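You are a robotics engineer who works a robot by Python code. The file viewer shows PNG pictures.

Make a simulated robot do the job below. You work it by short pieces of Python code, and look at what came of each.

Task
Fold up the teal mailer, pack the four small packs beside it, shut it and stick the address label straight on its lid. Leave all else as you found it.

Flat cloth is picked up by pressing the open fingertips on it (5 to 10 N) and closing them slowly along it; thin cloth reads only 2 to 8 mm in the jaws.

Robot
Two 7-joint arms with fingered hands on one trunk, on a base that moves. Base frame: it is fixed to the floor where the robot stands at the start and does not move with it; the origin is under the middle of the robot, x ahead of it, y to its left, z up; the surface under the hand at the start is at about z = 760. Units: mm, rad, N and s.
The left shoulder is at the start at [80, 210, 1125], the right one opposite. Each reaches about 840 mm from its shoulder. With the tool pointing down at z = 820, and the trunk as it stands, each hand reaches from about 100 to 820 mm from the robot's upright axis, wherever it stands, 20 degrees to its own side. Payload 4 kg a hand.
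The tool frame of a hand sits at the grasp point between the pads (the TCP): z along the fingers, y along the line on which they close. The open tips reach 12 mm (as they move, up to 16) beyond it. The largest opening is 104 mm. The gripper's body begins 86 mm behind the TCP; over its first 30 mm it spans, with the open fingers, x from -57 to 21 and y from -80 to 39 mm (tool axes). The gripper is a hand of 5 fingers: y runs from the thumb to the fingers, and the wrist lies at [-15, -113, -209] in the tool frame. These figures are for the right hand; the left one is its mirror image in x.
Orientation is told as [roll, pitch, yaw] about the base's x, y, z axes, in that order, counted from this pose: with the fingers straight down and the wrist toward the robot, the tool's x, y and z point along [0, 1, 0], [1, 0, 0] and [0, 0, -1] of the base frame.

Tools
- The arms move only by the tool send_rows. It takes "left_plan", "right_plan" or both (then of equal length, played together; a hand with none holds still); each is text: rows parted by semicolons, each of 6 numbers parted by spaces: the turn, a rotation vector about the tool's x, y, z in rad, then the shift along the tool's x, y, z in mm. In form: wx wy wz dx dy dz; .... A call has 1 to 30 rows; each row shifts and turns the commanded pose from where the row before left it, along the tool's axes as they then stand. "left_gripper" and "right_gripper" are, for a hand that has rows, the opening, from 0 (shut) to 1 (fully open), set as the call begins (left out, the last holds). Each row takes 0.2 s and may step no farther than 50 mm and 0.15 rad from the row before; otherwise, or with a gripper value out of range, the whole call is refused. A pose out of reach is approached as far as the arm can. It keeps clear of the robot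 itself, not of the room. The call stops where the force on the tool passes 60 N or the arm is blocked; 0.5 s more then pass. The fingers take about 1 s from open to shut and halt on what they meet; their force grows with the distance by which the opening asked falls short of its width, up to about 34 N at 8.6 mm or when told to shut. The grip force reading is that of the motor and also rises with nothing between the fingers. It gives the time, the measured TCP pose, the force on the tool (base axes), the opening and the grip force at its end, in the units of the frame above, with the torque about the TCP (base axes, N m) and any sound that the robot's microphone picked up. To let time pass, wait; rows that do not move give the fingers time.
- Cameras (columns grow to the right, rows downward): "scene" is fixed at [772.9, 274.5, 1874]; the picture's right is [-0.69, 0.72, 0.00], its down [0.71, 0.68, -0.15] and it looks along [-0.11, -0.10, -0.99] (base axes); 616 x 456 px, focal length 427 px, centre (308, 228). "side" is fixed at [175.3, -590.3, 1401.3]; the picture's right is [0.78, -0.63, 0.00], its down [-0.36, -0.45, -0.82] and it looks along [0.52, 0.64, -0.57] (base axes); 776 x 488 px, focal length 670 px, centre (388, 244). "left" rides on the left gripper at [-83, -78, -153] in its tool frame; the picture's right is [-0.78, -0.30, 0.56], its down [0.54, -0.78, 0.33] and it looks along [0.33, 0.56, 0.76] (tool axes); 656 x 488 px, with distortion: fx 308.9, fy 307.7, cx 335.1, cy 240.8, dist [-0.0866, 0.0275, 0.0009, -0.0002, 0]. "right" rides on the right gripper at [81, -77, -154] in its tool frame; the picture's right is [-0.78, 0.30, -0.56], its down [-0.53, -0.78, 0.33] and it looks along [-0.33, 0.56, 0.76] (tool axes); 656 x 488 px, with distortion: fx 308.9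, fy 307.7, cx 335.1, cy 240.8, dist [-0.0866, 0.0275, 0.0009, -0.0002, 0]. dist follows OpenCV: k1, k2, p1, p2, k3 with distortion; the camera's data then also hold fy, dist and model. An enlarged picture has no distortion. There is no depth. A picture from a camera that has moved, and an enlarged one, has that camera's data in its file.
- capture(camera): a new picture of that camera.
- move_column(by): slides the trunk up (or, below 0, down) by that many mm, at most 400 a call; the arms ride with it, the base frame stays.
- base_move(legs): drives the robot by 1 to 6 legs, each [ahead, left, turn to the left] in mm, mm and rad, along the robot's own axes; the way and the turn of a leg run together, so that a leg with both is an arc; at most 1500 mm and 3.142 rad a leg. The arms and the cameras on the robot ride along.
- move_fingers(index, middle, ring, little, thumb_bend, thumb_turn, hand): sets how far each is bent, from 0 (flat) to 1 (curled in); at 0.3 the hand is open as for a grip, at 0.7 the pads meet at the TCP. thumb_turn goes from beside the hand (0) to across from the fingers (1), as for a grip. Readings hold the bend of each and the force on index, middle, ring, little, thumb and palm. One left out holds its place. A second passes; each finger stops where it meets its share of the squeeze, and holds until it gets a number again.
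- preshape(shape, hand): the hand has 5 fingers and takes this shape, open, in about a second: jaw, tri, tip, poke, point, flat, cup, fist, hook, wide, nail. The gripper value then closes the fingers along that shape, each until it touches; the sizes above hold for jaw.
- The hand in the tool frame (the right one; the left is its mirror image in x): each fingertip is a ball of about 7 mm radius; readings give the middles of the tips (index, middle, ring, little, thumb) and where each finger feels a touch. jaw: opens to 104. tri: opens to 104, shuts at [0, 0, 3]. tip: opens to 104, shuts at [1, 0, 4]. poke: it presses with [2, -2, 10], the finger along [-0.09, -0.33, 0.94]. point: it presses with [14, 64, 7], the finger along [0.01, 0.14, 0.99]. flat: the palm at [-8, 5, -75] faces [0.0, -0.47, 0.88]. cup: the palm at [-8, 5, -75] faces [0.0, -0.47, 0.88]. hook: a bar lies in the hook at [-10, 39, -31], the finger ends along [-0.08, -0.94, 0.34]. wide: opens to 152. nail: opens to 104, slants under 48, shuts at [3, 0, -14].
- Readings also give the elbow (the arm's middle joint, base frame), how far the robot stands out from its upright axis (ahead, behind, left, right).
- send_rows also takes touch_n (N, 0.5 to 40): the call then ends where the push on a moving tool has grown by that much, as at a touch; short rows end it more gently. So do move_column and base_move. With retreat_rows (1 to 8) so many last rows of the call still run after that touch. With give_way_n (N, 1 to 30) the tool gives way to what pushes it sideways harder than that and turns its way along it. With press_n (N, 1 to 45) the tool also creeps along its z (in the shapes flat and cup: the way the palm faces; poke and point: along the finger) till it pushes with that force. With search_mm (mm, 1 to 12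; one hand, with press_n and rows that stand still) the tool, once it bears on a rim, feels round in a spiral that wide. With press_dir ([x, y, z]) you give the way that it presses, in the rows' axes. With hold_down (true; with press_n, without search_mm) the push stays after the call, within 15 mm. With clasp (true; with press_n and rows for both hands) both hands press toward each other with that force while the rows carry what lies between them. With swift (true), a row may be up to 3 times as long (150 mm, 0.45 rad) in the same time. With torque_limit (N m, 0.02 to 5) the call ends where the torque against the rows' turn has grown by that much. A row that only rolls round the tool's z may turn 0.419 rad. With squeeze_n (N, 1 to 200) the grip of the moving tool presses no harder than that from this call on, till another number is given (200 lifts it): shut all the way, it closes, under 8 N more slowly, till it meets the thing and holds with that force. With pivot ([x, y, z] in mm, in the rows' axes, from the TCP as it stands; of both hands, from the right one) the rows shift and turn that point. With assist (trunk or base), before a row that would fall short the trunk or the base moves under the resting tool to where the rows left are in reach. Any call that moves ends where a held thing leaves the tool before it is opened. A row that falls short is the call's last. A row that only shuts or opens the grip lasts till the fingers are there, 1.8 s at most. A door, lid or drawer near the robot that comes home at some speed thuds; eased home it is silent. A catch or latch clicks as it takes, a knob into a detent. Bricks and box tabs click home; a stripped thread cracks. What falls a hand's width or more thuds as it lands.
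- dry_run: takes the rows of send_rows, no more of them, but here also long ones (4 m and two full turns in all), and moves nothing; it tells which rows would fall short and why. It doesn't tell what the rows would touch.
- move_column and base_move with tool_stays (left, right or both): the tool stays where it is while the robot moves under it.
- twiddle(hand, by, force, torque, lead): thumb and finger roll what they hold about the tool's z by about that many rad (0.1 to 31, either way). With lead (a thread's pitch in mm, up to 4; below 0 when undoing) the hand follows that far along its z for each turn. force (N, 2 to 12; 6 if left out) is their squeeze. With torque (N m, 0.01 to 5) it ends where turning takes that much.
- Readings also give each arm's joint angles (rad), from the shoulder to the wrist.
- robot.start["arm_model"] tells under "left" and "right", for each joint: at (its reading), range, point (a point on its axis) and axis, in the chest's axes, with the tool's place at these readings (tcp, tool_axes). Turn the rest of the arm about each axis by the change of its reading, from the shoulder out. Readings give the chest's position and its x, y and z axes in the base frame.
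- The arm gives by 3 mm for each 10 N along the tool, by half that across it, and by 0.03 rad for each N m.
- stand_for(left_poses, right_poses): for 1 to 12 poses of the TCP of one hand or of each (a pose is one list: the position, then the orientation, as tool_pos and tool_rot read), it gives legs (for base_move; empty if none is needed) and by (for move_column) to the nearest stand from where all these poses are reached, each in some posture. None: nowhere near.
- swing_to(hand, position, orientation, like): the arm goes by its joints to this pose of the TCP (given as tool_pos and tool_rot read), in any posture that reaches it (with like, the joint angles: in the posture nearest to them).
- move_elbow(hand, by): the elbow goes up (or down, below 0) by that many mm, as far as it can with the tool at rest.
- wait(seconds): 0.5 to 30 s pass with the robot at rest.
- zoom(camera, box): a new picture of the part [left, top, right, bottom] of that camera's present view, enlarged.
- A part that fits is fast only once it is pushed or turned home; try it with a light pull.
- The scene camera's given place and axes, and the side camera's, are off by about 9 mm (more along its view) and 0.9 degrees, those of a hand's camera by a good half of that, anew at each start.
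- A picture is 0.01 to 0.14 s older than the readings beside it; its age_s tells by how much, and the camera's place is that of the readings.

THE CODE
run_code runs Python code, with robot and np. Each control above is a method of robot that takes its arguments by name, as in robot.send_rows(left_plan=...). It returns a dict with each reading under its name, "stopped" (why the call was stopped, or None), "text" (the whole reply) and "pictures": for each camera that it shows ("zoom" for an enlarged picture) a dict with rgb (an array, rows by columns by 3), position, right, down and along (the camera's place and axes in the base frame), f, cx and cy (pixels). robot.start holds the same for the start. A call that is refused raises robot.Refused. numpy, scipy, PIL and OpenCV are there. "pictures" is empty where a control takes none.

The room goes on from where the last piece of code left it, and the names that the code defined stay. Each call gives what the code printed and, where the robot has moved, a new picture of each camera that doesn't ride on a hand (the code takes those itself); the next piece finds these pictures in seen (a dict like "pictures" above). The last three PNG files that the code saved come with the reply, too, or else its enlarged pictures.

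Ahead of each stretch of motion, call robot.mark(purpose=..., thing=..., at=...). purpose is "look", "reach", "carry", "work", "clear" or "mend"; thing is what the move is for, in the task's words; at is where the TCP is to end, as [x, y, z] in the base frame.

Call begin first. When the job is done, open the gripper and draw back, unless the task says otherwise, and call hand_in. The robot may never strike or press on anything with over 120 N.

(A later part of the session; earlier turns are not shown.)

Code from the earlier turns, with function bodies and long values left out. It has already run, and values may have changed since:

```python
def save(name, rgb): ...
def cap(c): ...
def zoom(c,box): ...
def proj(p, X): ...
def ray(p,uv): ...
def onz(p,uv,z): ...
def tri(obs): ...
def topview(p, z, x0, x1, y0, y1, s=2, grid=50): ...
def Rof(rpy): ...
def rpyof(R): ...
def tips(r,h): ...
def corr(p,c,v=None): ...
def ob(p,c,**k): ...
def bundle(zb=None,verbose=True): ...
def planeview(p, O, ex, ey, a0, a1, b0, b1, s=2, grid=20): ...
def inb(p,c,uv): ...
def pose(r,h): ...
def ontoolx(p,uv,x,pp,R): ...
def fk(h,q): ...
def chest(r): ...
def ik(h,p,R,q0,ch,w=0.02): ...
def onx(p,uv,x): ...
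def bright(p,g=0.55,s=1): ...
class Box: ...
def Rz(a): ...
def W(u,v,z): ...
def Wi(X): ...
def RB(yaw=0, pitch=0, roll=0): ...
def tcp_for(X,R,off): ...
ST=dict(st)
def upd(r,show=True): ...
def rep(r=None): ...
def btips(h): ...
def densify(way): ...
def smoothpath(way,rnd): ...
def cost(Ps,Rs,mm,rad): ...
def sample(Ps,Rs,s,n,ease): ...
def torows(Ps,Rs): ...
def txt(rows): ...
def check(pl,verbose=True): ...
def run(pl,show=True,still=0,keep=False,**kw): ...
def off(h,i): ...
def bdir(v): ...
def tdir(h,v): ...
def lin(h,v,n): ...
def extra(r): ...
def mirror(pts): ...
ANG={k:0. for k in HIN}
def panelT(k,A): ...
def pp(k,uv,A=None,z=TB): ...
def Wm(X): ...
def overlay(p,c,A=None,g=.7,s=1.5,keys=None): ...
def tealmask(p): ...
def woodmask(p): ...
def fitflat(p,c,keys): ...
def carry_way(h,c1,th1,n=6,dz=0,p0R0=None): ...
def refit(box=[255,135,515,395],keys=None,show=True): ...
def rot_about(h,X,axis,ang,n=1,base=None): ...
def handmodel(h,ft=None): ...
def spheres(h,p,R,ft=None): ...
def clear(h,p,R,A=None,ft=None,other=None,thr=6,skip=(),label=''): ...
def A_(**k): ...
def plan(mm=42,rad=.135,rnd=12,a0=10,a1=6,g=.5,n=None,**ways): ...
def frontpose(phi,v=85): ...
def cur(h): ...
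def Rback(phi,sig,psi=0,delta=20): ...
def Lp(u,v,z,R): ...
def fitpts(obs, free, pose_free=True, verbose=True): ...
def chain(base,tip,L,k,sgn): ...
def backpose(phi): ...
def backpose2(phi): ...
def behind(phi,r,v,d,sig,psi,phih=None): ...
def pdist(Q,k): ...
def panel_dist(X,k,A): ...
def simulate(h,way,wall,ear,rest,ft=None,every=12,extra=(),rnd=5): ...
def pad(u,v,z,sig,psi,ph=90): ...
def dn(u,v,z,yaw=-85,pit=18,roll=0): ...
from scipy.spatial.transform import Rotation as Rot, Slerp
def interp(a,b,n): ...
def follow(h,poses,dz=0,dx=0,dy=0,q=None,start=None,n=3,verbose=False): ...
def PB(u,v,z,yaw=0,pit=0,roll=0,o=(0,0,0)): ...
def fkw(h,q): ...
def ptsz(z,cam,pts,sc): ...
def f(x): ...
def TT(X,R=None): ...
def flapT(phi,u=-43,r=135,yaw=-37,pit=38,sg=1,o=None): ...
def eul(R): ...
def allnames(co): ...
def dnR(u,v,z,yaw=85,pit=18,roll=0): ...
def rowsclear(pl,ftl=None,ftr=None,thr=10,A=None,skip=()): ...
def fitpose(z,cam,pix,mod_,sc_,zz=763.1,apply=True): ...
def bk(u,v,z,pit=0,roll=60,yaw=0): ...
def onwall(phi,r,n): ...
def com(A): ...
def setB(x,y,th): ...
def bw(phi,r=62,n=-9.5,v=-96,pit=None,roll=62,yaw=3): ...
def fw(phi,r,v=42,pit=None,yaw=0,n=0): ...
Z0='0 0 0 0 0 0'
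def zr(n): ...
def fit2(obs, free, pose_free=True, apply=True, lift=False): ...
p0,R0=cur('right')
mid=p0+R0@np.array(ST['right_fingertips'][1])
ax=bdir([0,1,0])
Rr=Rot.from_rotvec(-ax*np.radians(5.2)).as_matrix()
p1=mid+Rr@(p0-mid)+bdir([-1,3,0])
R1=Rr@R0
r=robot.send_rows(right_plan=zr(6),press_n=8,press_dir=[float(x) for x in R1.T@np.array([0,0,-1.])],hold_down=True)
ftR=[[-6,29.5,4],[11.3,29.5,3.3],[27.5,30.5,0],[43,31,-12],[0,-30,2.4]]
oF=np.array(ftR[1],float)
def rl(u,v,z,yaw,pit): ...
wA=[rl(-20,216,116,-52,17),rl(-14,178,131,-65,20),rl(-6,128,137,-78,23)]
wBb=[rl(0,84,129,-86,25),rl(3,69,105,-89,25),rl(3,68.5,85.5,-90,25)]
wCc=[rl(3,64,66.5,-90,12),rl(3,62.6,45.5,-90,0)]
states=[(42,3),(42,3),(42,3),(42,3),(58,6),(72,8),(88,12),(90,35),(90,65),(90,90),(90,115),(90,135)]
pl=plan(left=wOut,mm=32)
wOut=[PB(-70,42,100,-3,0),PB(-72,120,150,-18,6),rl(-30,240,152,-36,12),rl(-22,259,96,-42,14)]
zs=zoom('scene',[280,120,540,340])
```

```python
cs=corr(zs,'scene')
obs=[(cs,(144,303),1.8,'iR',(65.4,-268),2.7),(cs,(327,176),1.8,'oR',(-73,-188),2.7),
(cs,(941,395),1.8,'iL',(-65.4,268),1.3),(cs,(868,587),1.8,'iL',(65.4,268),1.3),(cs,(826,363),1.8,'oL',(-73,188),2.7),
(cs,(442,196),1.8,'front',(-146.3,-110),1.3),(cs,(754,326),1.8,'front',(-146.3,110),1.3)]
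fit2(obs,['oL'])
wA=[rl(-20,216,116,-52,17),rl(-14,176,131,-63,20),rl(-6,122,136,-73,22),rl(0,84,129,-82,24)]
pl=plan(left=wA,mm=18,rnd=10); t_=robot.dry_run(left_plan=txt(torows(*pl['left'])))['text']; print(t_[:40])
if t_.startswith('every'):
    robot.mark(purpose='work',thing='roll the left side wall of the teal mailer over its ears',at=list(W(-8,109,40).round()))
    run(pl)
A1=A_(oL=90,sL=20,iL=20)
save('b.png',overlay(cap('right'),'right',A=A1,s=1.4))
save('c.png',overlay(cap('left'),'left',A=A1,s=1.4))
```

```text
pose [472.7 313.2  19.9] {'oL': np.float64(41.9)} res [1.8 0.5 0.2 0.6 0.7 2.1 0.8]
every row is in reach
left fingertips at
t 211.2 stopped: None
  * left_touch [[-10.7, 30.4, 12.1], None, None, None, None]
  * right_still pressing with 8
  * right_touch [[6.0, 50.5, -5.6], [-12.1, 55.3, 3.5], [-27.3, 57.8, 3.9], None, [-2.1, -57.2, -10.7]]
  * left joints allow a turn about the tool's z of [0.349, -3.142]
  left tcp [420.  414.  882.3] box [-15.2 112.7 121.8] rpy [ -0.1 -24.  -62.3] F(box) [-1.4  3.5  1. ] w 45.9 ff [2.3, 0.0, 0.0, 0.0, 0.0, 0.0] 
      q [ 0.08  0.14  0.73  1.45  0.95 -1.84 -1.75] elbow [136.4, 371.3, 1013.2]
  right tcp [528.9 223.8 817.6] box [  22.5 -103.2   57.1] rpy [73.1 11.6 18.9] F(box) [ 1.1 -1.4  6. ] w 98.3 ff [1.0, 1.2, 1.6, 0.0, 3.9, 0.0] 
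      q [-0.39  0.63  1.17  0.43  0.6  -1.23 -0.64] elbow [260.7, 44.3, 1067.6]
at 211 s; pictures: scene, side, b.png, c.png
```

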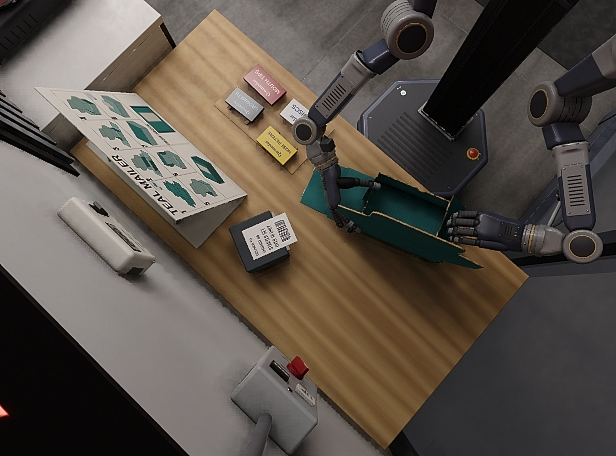

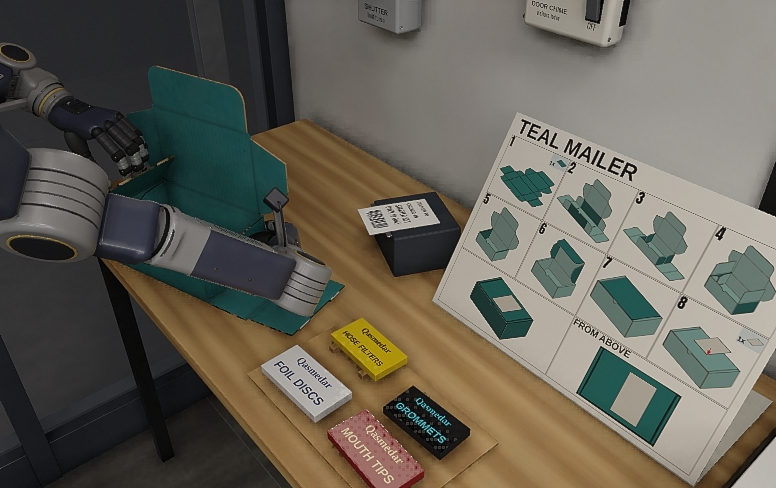

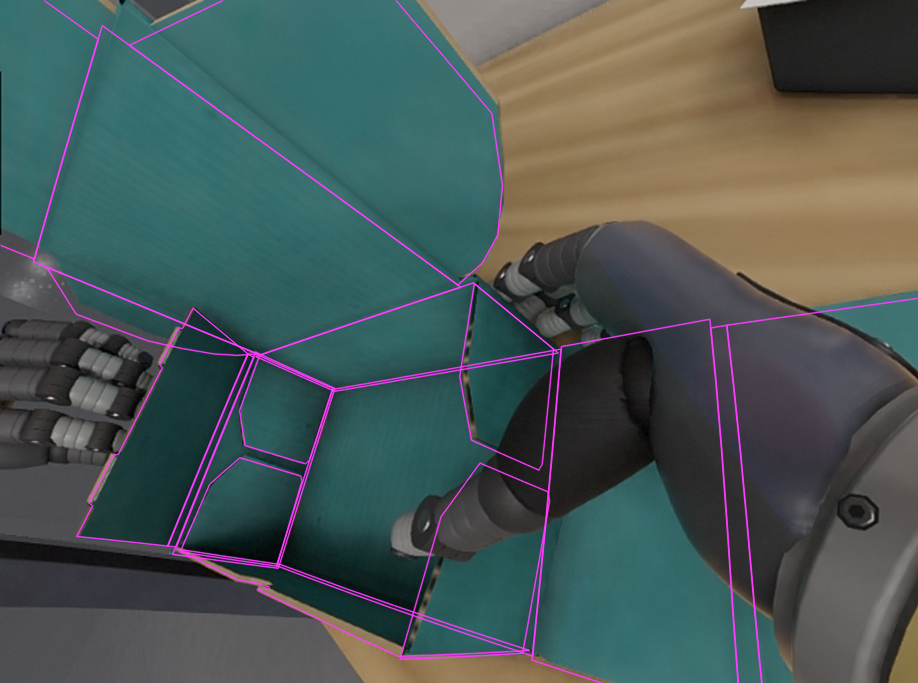

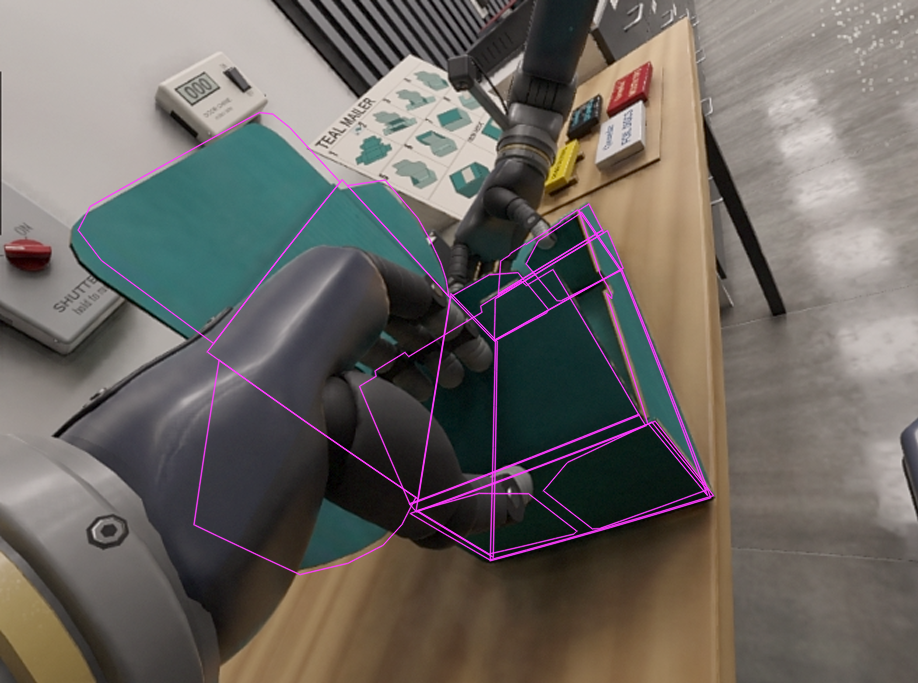

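```python
print(btips('right'),ST['right_fingertips'],ST['right_bend'])
save('a.png',bright(zoom('left',[300,120,460,260]),s=1.4))
save('b.png',bright(zoom('scene',[330,160,410,240]),s=1.4))
```

```text
[[  81.4 -100.9   51.1]
 [  80.6 -103.9   34.7]
 [  76.7 -112.1   19.3]
 [  68.7 -133.8   11. ]
 [ -33.1 -100.    72.4]] [[6.7, 58.9, 1.5], [-9.7, 61.5, 3.4], [-27.3, 60.9, 0.0], [-42.9, 55.1, -18.0], [4.2, -57.5, 1.1]] [0.32, 0.29, 0.29, 0.34, 0.38, 0.95]
at 211 s; pictures: a.png, b.png
```

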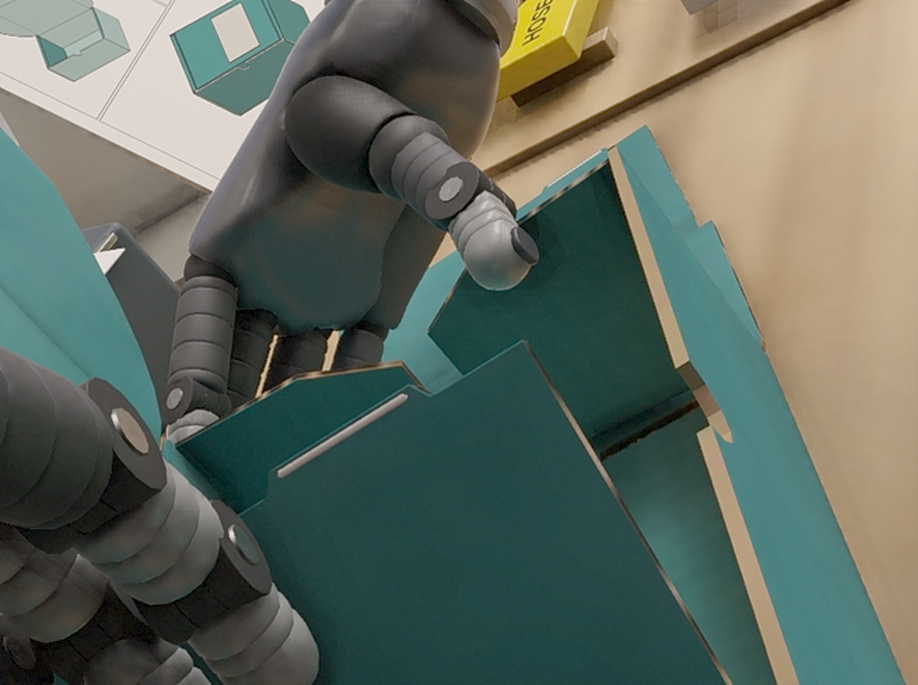

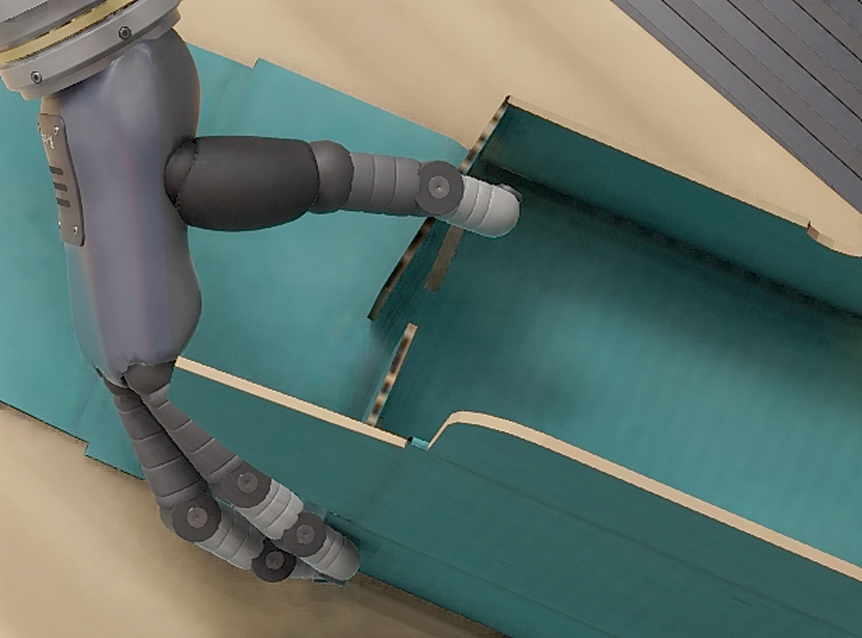

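```python
wBb=[rl(3,69,106,-88,25),rl(3,68.5,87,-90,25),rl(3,63.5,67.5,-90,12),rl(3,61.5,47,-90,0)]
pl=plan(left=wBb,mm=11,rad=0.09,rnd=6); t_=robot.dry_run(left_plan=txt(torows(*pl['left'])))['text']; print(t_[:40])
if t_.startswith('every'): run(pl)
A1=A_(oL=90,sL=80,iL=55)
print(btips('left'))
save('b.png',overlay(cap('right'),'right',A=A1,s=1.4))
save('c.png',overlay(cap('left'),'left',A=A1,s=1.4))
```

```text
every row is in reach
left fingertips at
t 212.2 stopped: stopped in row 3 (right hand): the held thing left the tool; the commanded pose is now the measured one
  * left_touch [[-10.0, 33.8, 11.9], None, None, None, None]
  * right_still pressing with 8
  * right_touch [None, None, None, None, [-7.8, -55.6, -33.8]]
  * left joints allow a turn about the tool's z of [0.349, -3.316]
  * stopped in row 3 (right hand) the held thing left the tool; the commanded pose is now the measured one
  left tcp [423.9 408.6 874. ] box [-13.4 106.3 113.5] rpy [ -0.1 -25.  -64.3] F(box) [0.3 0.8 2.1] w 47.5 ff [1.8, 0.0, 0.0, 0.0, 0.1, 0.1] 
      q [ 0.08  0.16  0.72  1.39  0.93 -1.85 -1.79] elbow [140.9, 371.6, 1015.2]
  right tcp [526.  225.1 812.6] box [  20.2 -101.    52.1] rpy [73.1 11.5 19. ] F(box) [0.9 0.6 0.5] w 106.4 ff [0.0, 0.0, 0.1, 0.0, 0.5, 0.0] 
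      q [-0.37  0.63  1.16  0.39  0.6  -1.22 -0.66] elbow [263.4, 39.6, 1067.4]
[[-16.6  75.8 123.3]
 [  0.3  78.7 122.8]
 [ 17.5  82.1 126.3]
 [ 31.6  86.2 138.2]
 [-16.6 133.5  97.7]]
at 213 s; pictures: scene, side, b.png, c.png
```

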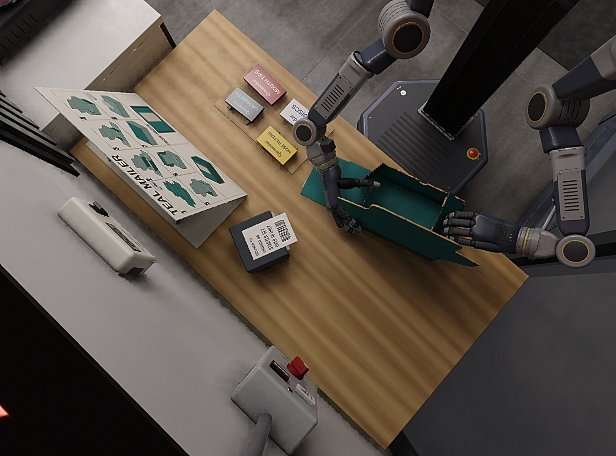

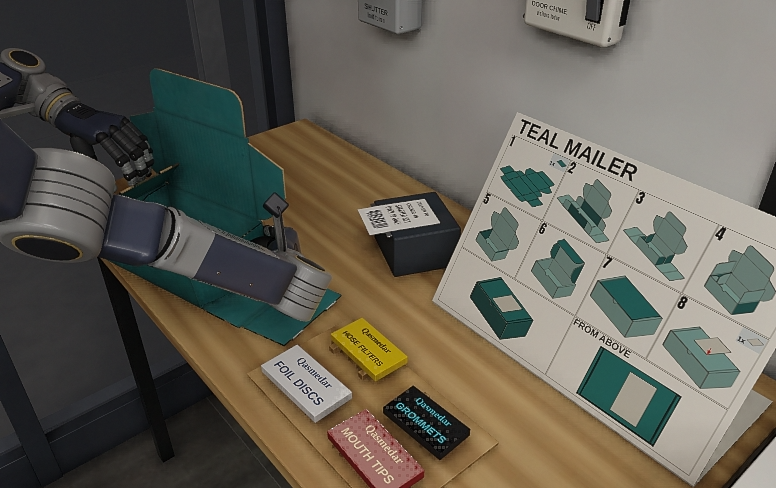

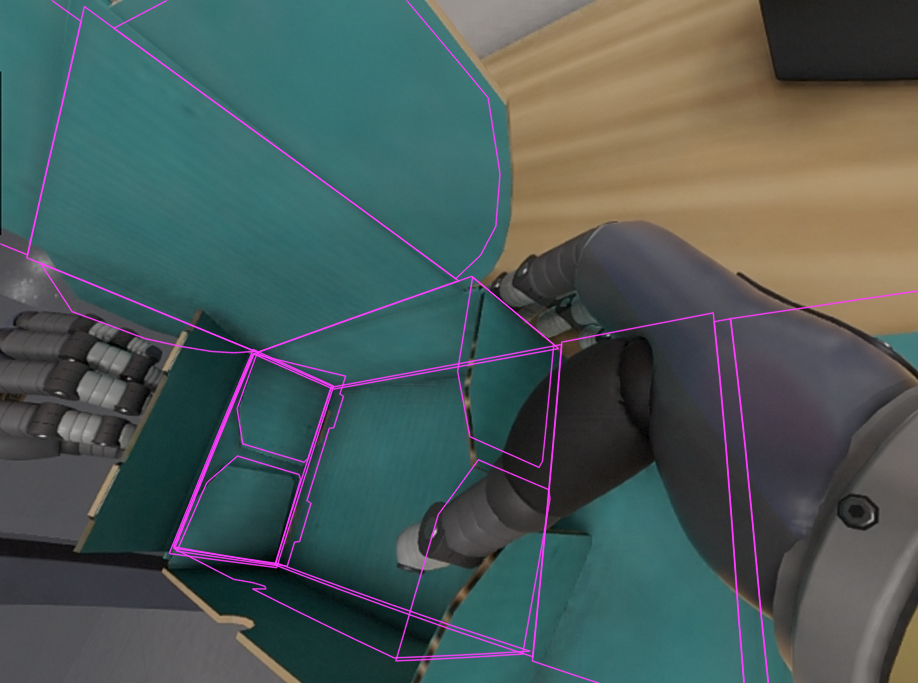

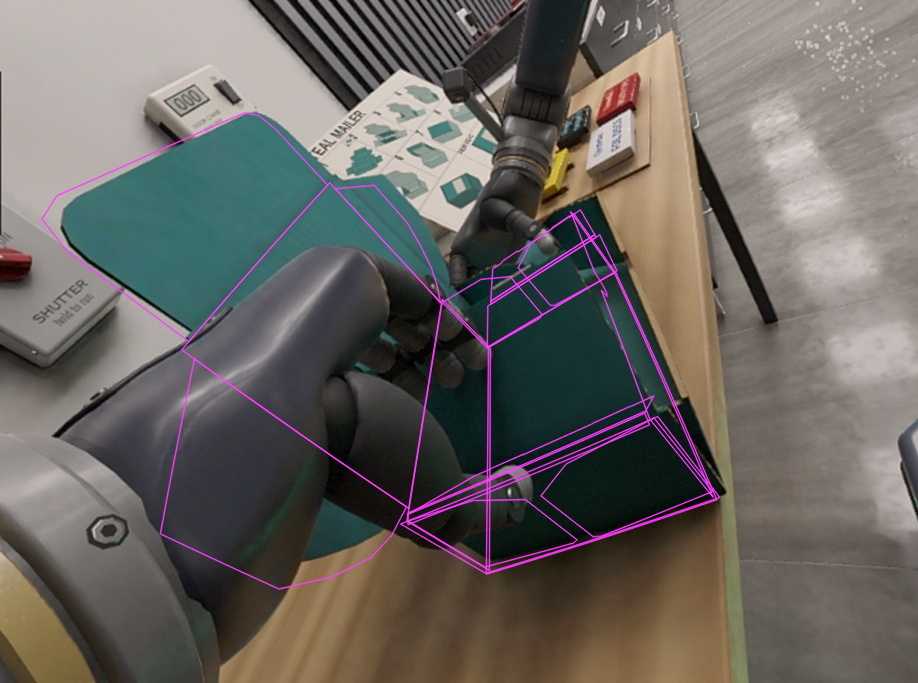

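```python
print(btips('right'))
zs=zoom('scene',[290,130,500,300]); zr_=zoom('right',[40,180,460,488]); zl_=zoom('left',[300,110,560,400])
save('a.png',bright(zs,s=1.8)); save('b.png',bright(zr_,s=1.6)); save('c.png',bright(zl_,g=0.55,s=1.6))
```

```text
[[  77.4  -97.3   45.7]
 [  77.4 -102.5   28. ]
 [  76.1 -110.5   14.4]
 [  65.6 -131.1    7.2]
 [ -40.8  -99.9   65. ]]
at 213 s; pictures: a.png, b.png, c.png
```

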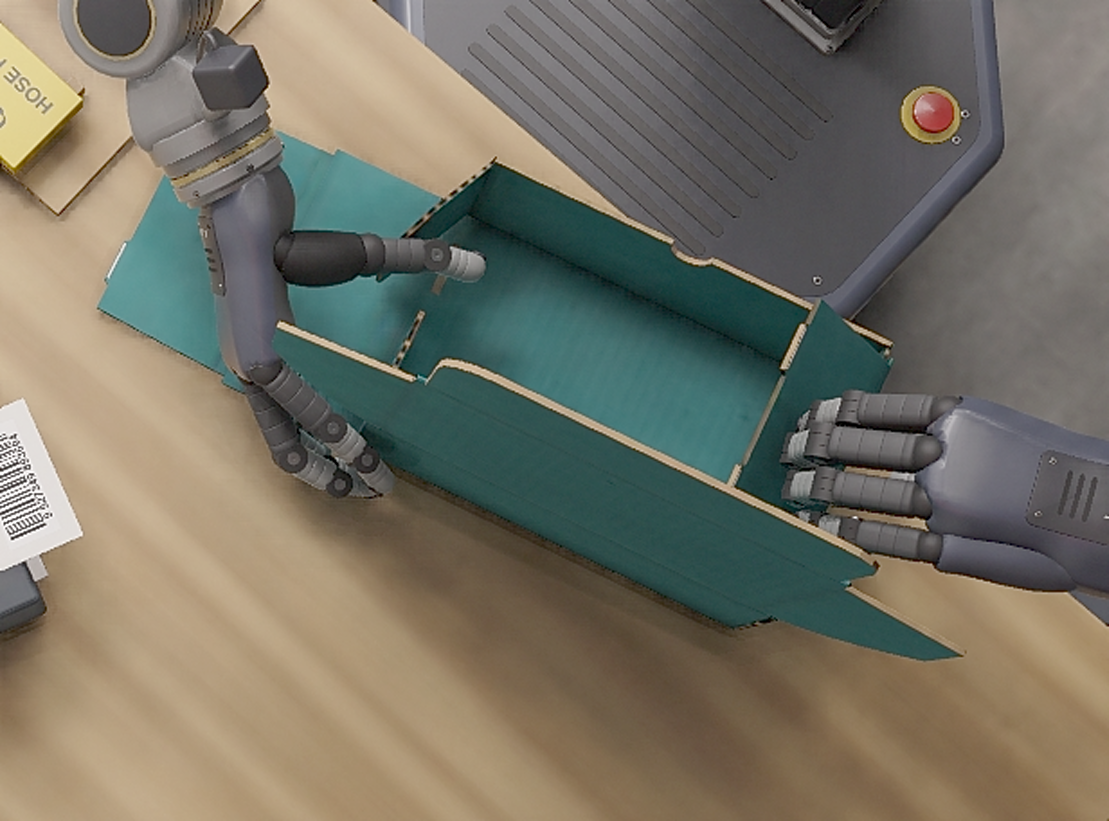

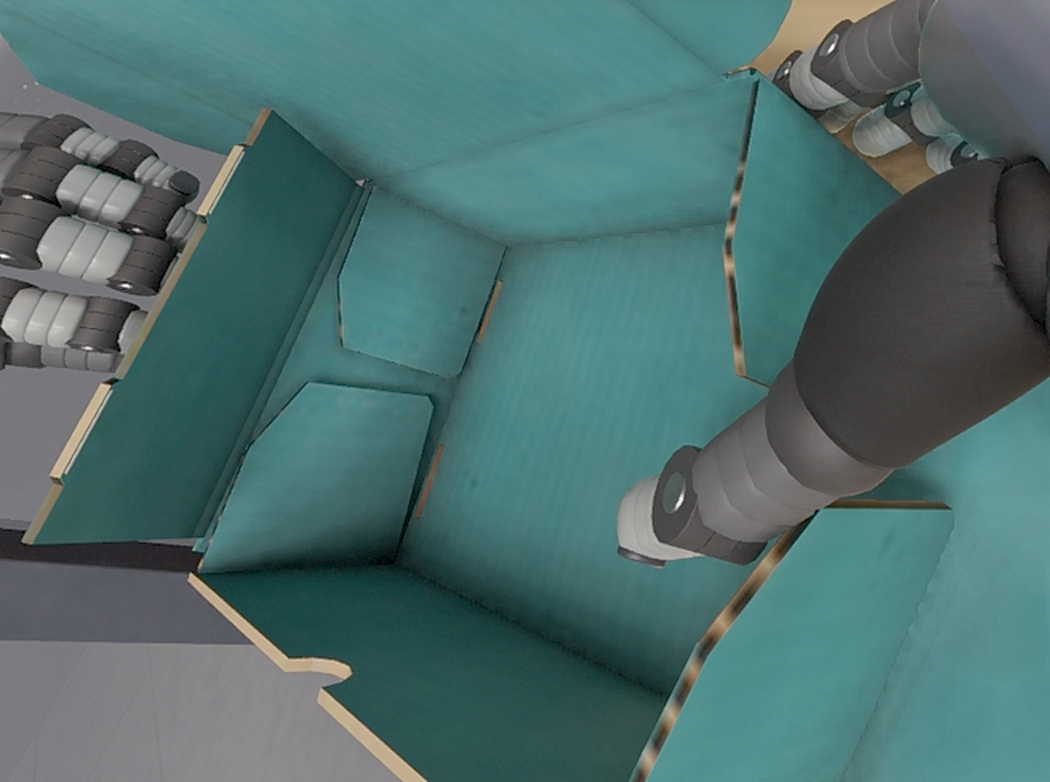

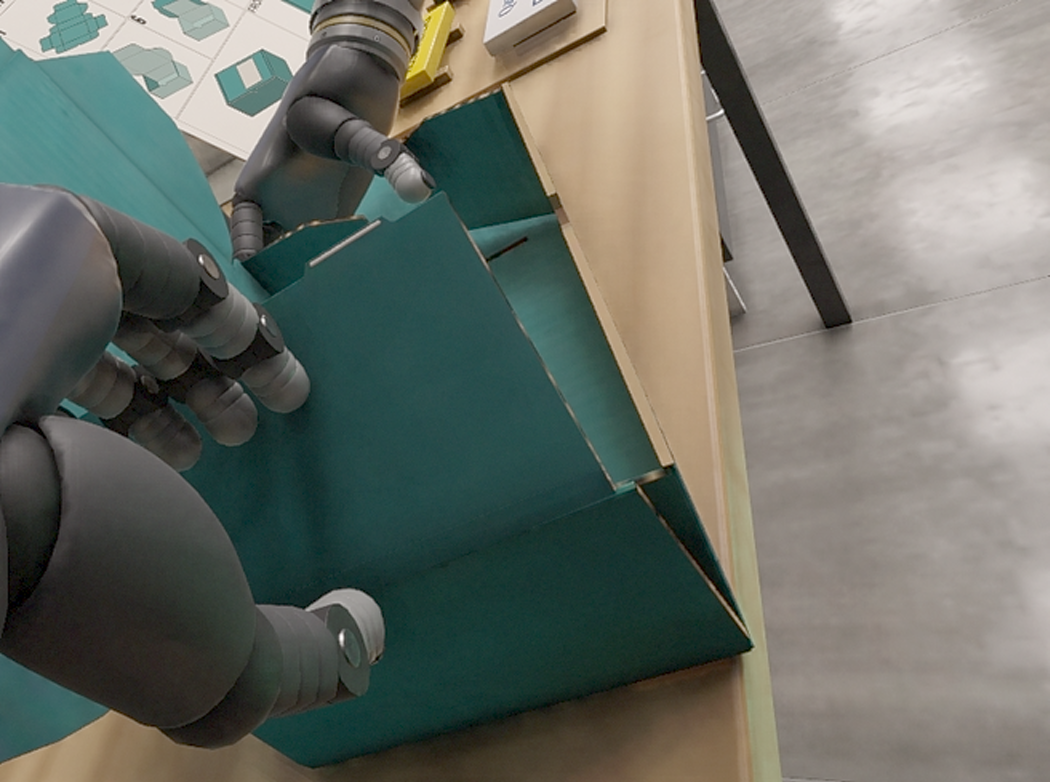

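```python
cs=corr(zs,'scene'); cr=corr(zr_,'right'); cl=corr(zl_,'left')
obs=[(cs,(98,309),1.8,'iR',(65.4,-268),2.7),(cs,(338,150),1.8,'oR',(-73,-188),2.7),(cs,(494,161),1.8,'front',(-146.3,-110),1.3),(cs,(891,345),1.8,'front',(-146.3,110),1.3),
(cs,(820,299),1.8,'iL',(-65.4,268),1.3),(cs,(962,655),1.8,'dL',(256,168),1.3),(cs,(278,324),1.8,'dR',(256,-168),1.3),
(cr,(192,577),1.6,'front',(-146.3,110),1.3),(cr,(28,542),1.6,'iL',(-65.4,268),1.3),(cr,(267,110),1.6,'iL',(65.4,268),1.3),(cr,(308,383),1.6,'efL',(-128.5,176.5),2.7),(cr,(431,397),1.6,'efL',(-77,176.5),2.7),
(cr,(343,346),1.6,'ebL',(128.5,176.5),2.7),(cr,(451,375),1.6,'ebL',(77,176.5),2.7),(cr,(500,281),1.6,'base',(52.5,106.6),2.7),(cr,(418,518),1.6,'base',(-52.5,106.6),2.7),(cr,(754,77),1.6,'back',(146,-110),1.3),(cr,(741,375),1.6,'ebR',(128.5,-176.5),1.3),(cr,(820,508),1.6,'efR',(-128.5,-176.5),0),
(cl,(441,193),1.6,'iL',(-65.4,268),0),(cl,(636,486),1.6,'oL',(-73,188),0),(cl,(751,649),1.6,'oL',(-73,112.5),0),(cl,(313,767),1.6,'oL',(73,112.5),0),(cl,(668,463),1.6,'front',(-146.3,110),1.3),(cl,(505,84),1.6,'front',(-146.3,-110),1.3),(cl,(614,491),1.6,'iL',(-68.5,194.5),0)]
ANG.update(oL=90,sL=25,iL=25,efR=65)
fit2(obs,['front','back','efR','ebR','efL','ebL','oL','sL','iL','lid'])
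print(btips('left'),btips('right'))
print(pp('efL',[(-142,154),(-144,110),(-128.5,176.5)],z=1.35).round(1),pp('ebL',[(142,154),(144,110)],z=1.35).round(1),pp('sL',[(0,188),(0,194.5)],z=1.35).round(1))
save('a.png',overlay(zr_,'right',s=1.6))
```

```text
pose [465.6 304.   17.6] {'front': np.float64(83.4), 'back': np.float64(90.3), 'efR': np.float64(65.6), 'ebR': np.float64(90.4), 'efL': np.float64(91.0), 'ebL': np.float64(87.7), 'oL': np.float64(90.3), 'sL': np.float64(-20.5), 'iL': np.float64(68.9), 'lid': np.float64(-1.6)} res [1.4 0.8 1.1 0.5 1.5 2.4 2.7 2.5 1.4 0.4 0.1 0.4 0.7 0.9 0.5 1.6 0.9 0.1 1.1 2.  0.2 2.5 1.3 0.3 0.8 3.1]
[[-10.1  81.8 123.3]
 [  6.6  85.3 122.8]
 [ 23.7  89.4 126.3]
 [ 37.6  94.1 138.2]
 [-12.4 139.4  97.7]] [[  90.7  -87.4   45.7]
 [  90.9  -92.7   28. ]
 [  90.  -100.7   14.4]
 [  80.3 -121.7    7.2]
 [ -27.3  -94.8   65. ]]
[[-35.9 109.3  76.5]
 [-79.9 110.   73.4]
 [-12.  108.9  65.6]] [[ 27.1 111.8  71.6]
 [ 71.1 110.   73.8]] [[  0.  112.1  76.8]
 [  0.  114.4  82.9]]
at 213 s; pictures: a.png
```

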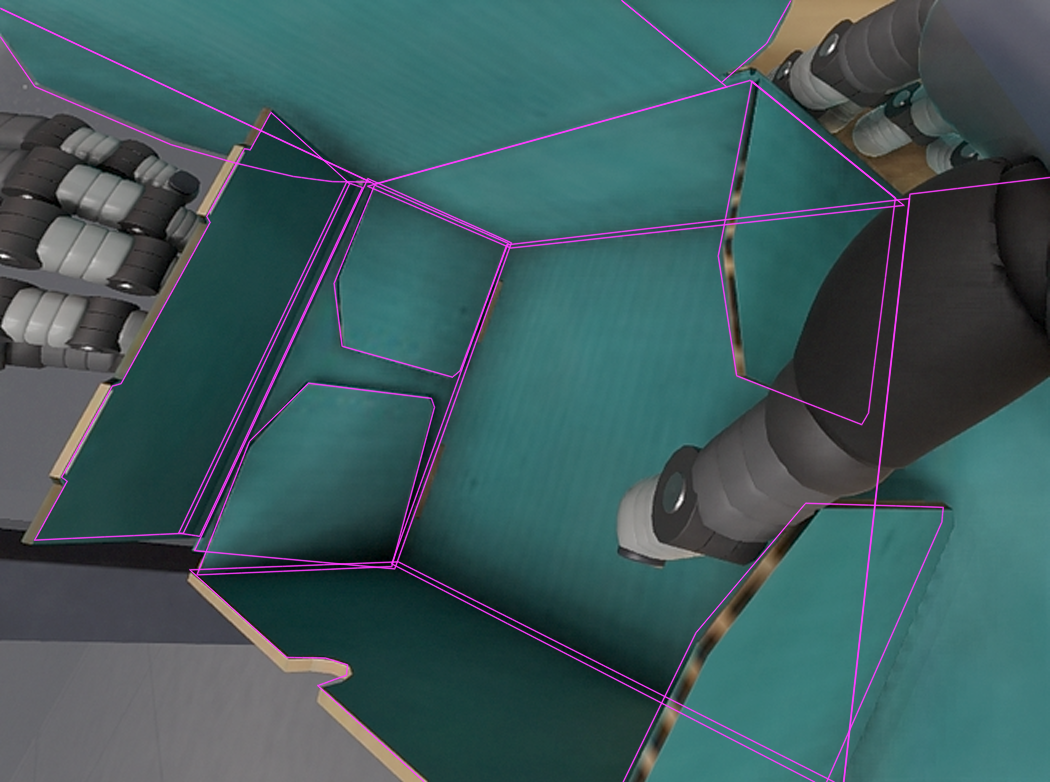

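```python
ANG.update(sL=24,iL=24)
wBb=[rl(5,73,105,-87,25),rl(3,68.5,87,-90,25),rl(3,63.5,67.5,-90,12),rl(3,61.5,47,-90,0)]
pl=plan(left=wBb,mm=11,rad=0.09,rnd=6); t_=robot.dry_run(left_plan=txt(torows(*pl['left'])))['text']; print(t_[:40])
if t_.startswith('every'): run(pl)
A1=A_(oL=90,sL=70,iL=65)
print(btips('left'))
zr_=zoom('right',[40,180,460,488]); zl_=zoom('left',[260,140,560,440])
save('b.png',overlay(zr_,'right',A=A1,s=1.5))
save('c.png',overlay(zl_,'left',A=A1,s=1.5,g=0.55))
```

```text
every row is in reach
left fingertips at
t 215.2 stopped: None
  * left_touch [[-6.8, 24.8, 9.3], [13.6, 28.8, 11.7], None, None, [0.2, -23.2, 2.8]]
  * right_still pressing with 8
  * right_touch [None, None, None, [-48.3, 69.2, -21.7], None]
  * left joints allow a turn about the tool's z of [2.094, -4.538]
  left tcp [431.1 388.6 811.2] box [-7.4 91.1 50.7] rpy [  0.1   0.1 -72.3] F(box) [-0.8 -0.6  2.7] w 46.2 ff [0.2, 1.8, 0.1, 0.0, 0.7, 0.1] 
      q [-0.07  0.16  0.52  1.39  0.56 -1.62 -1.71] elbow [137.5, 367.5, 1013.5]
  right tcp [526.3 225.1 811.6] box [ 34.  -93.6  51.1] rpy [73.2 10.5 19.4] F(box) [-1.3  1.8  8.2] w 104.6 ff [0.2, 0.1, 0.1, 9.1, 0.0, 0.0] 
      q [-0.34  0.64  1.16  0.36  0.6  -1.21 -0.7 ] elbow [266.0, 40.2, 1066.9]
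[[-14.   60.9  47.1]
 [  3.6  61.1  46.9]
 [ 21.   61.1  50.9]
 [ 35.4  58.5  62.9]
 [ -6.8 122.8  48.1]]
at 215 s; pictures: scene, side, b.png, c.png
```

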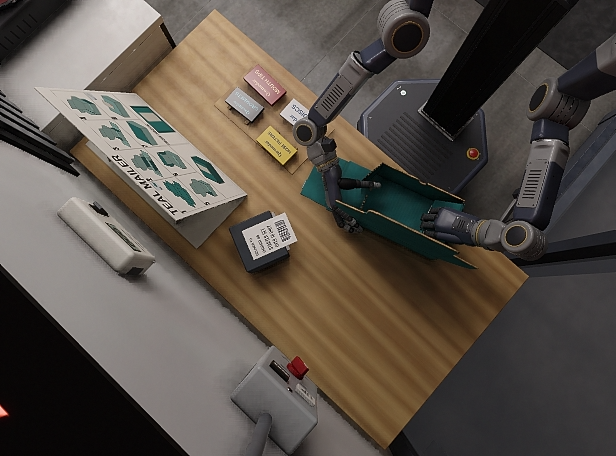

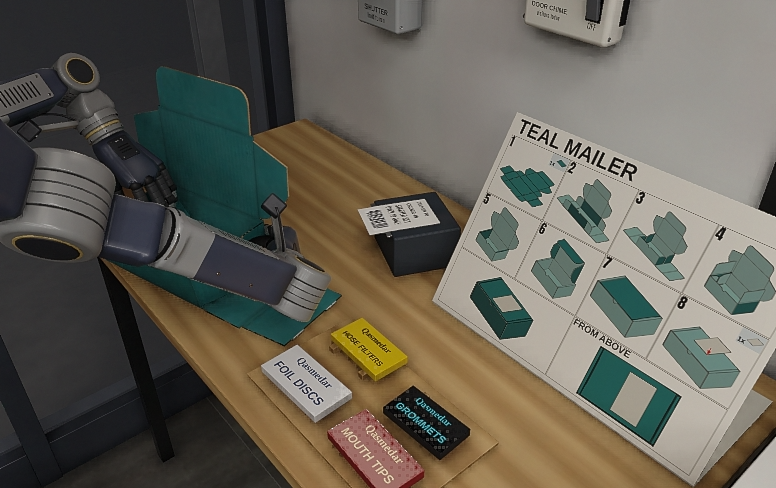

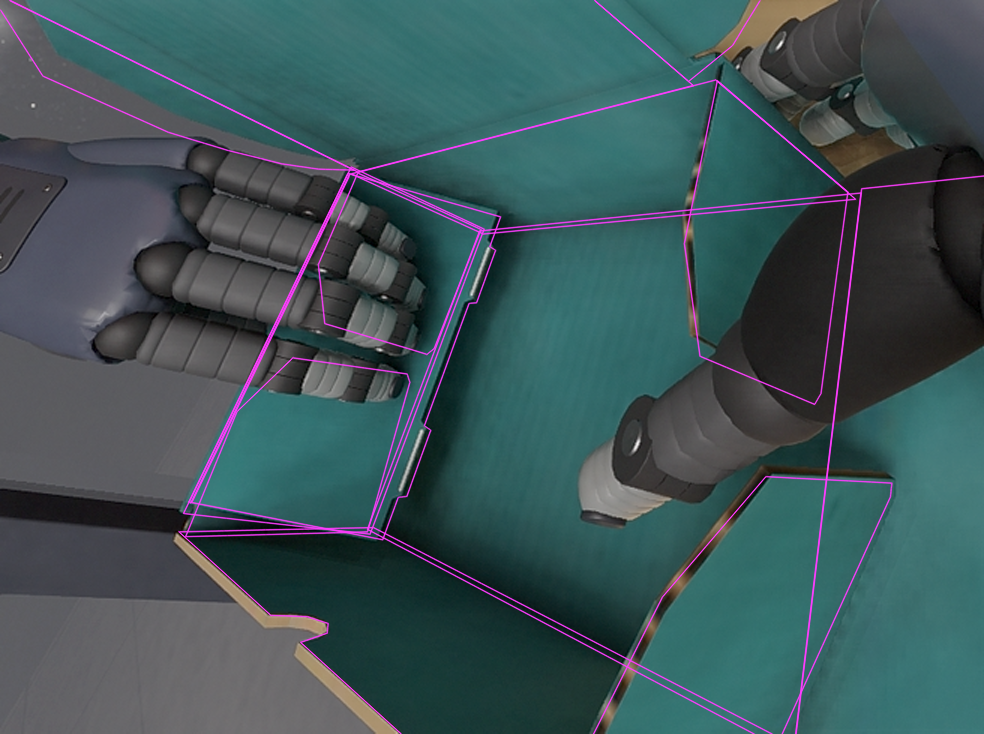

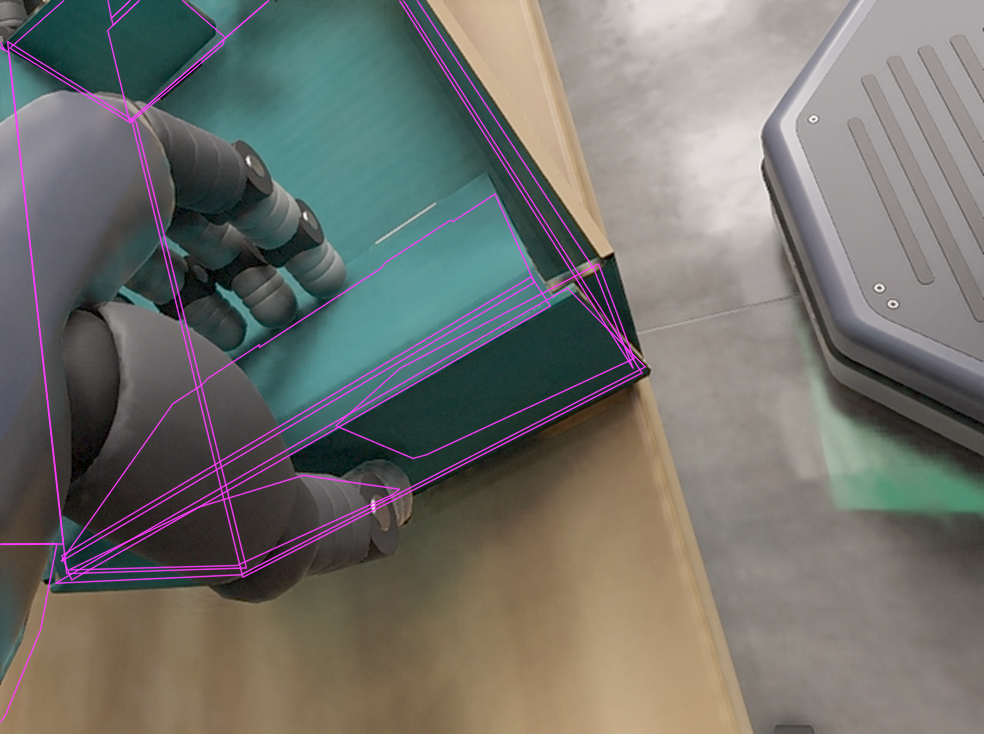

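```python
pl=plan(left=[PB(-7.4,101.3,46,-90,0)],mm=11,a0=11,a1=11,n=1); print(torows(*pl['left']))
run(pl,left_gripper=0.245,squeeze_n=30)
print(btips('left'))
A1=A_(oL=90,sL=80,iL=76)
zr_=zoom('right',[40,180,460,488]); zl_=zoom('left',[260,140,560,440])
save('b.png',overlay(zr_,'right',A=A1,s=1.5))
save('c.png',bright(zl_,g=0.55,s=1.5))
```

```text
[array([ -0.  ,  -0.  ,   0.  ,  -0.16, -10.13,   3.98])]
t 215.9 stopped: None
  * left_touch [[-6.3, 22.5, 8.2], [14.1, 25.5, 9.6], [27.7, 20.0, 5.1], None, [-1.1, -21.6, 1.7]]
  * right_still pressing with 8
  * right_touch [None, None, None, [-48.1, 69.3, -20.6], None]
  * left joints allow a turn about the tool's z of [2.269, -4.538]
  left tcp [427.  397.8 806.4] box [ -8.5 101.1  45.9] rpy [  0.1   0.  -72.3] F(box) [-0.2  1.1  1.2] w 41.0 ff [0.9, 0.8, 0.7, 0.0, 3.0, 0.0] 
      q [-0.04  0.16  0.54  1.37  0.55 -1.63 -1.74] elbow [140.0, 368.9, 1014.4]
  right tcp [526.4 225.2 811.9] box [ 34.1 -93.5  51.4] rpy [73.2 10.5 19.4] F(box) [-2.9  2.2  9.1] w 106.0 ff [0.1, 0.0, 0.0, 8.8, 0.0, 0.1] 
      q [-0.34  0.64  1.16  0.36  0.6  -1.21 -0.7 ] elbow [266.0, 40.2, 1066.9]
[[-14.6  74.5  41.6]
 [  2.8  73.2  42.6]
 [ 19.3  75.9  44.7]
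 [ 34.3  76.1  57. ]
 [ -7.9 128.1  42.8]]
at 216 s; pictures: scene, side, b.png, c.png
```

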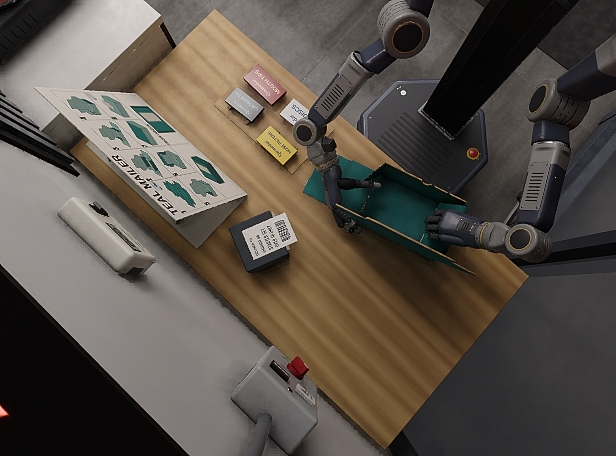

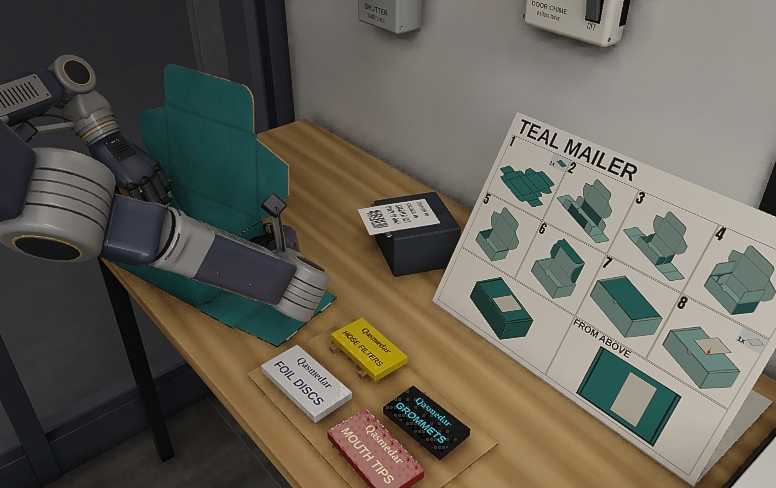

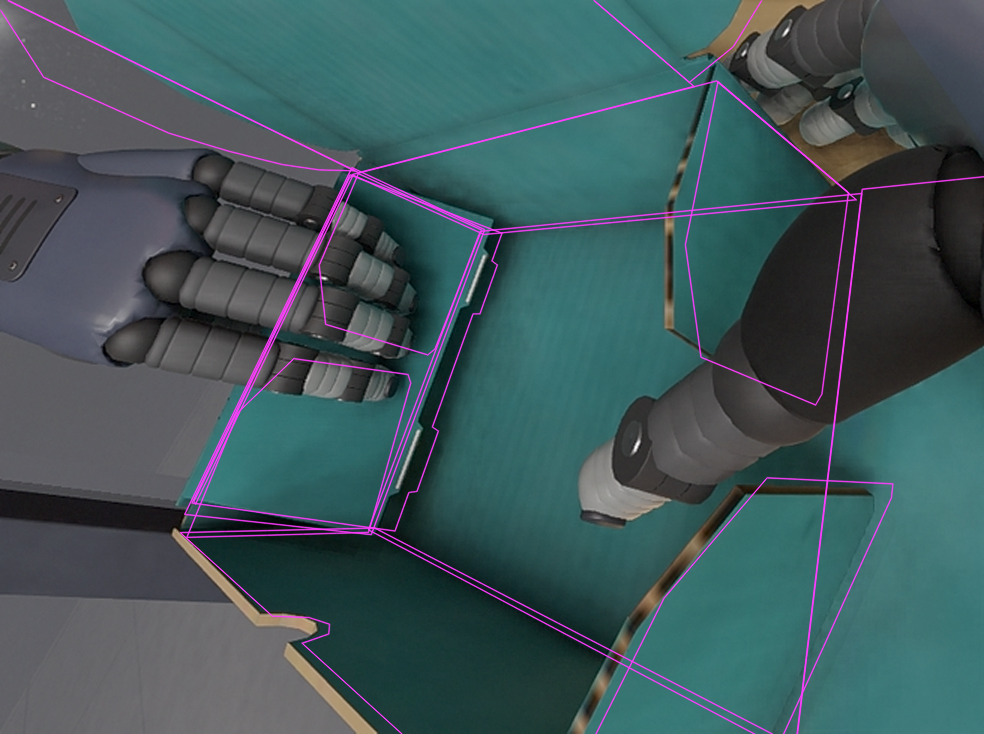

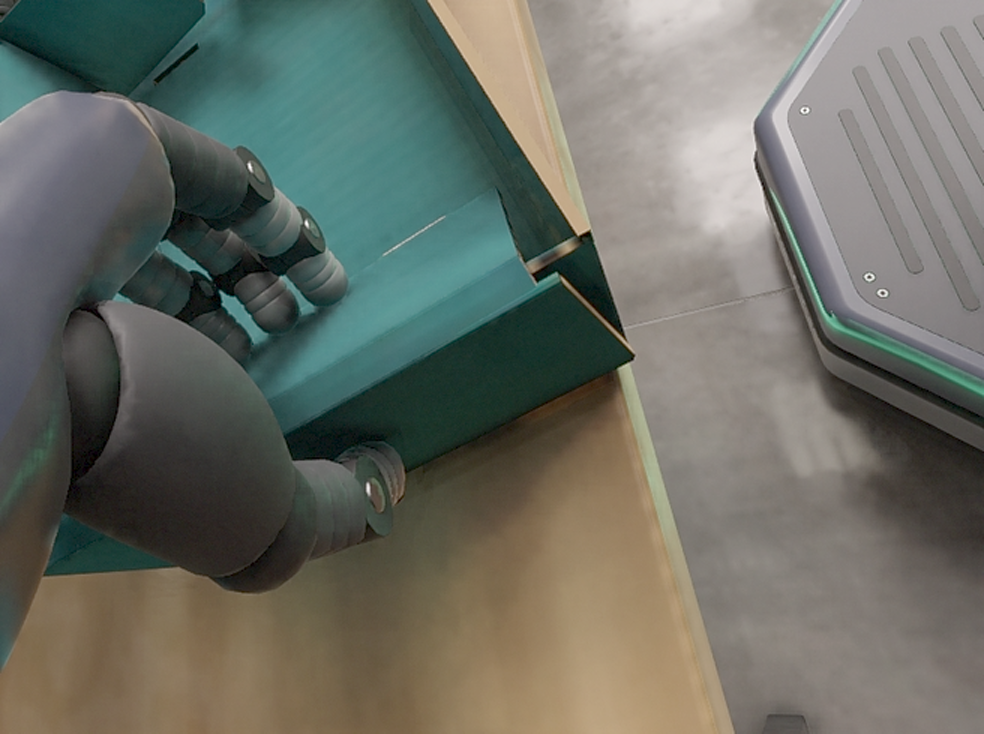

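```python
r=robot.send_rows(left_plan=Z0,left_gripper=0.0,squeeze_n=30); upd(r)
print([k for k in r if 'sound' in k or 'hear' in k], [ (k,r[k]) for k in r if 'sound' in k or 'hear' in k or 'click' in str(r[k])[:200] and k!='text'])
print(btips('left'))
zr_=zoom('right',[40,180,460,488]); zl_=zoom('left',[260,140,560,440])
save('b.png',bright(zr_,s=1.5))
save('c.png',bright(zl_,g=0.55,s=1.5))
```

```text
t 217.9 stopped: None
  * left_mean force [-0.1, 0.12, -0.15]
  * left_touch [[-6.2, 9.1, 2.5], [11.2, 9.7, 2.4], None, None, [0.3, -4.2, 0.8]]
  * right_mean force [-2.31, 1.38, 6.94]
  * right_still pressing with 8
  * right_touch [None, None, None, [-47.4, 69.2, -21.7], None]
  * left joints allow a turn about the tool's z of [2.269, -4.538]
  left tcp [427.1 397.5 806. ] box [ -8.5 100.8  45.5] rpy [  0.1   0.1 -72.2] F(box) [ 0.4  0.2 -0.9] w 19.7 ff [8.0, 4.3, 0.1, 0.1, 12.8, 0.1] 
      q [-0.04  0.16  0.54  1.37  0.55 -1.63 -1.74] elbow [140.0, 368.9, 1014.4]
  right tcp [526.8 225.  811.4] box [ 34.4 -93.8  50.9] rpy [73.1 10.8 19.2] F(box) [-2.5  2.8  7. ] w 106.5 ff [0.1, 0.1, 0.0, 7.3, 0.0, 0.0] 
      q [-0.34  0.64  1.15  0.35  0.6  -1.21 -0.7 ] elbow [262.7, 36.3, 1068.9]
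[] []
[[-14.9  86.5  41.9]
 [  2.6  87.1  42.4]
 [ 18.7  84.1  45.9]
 [ 33.4  86.8  57.6]
 [ -8.4 110.3  45.8]]
at 218 s; pictures: scene, side, b.png, c.png
```

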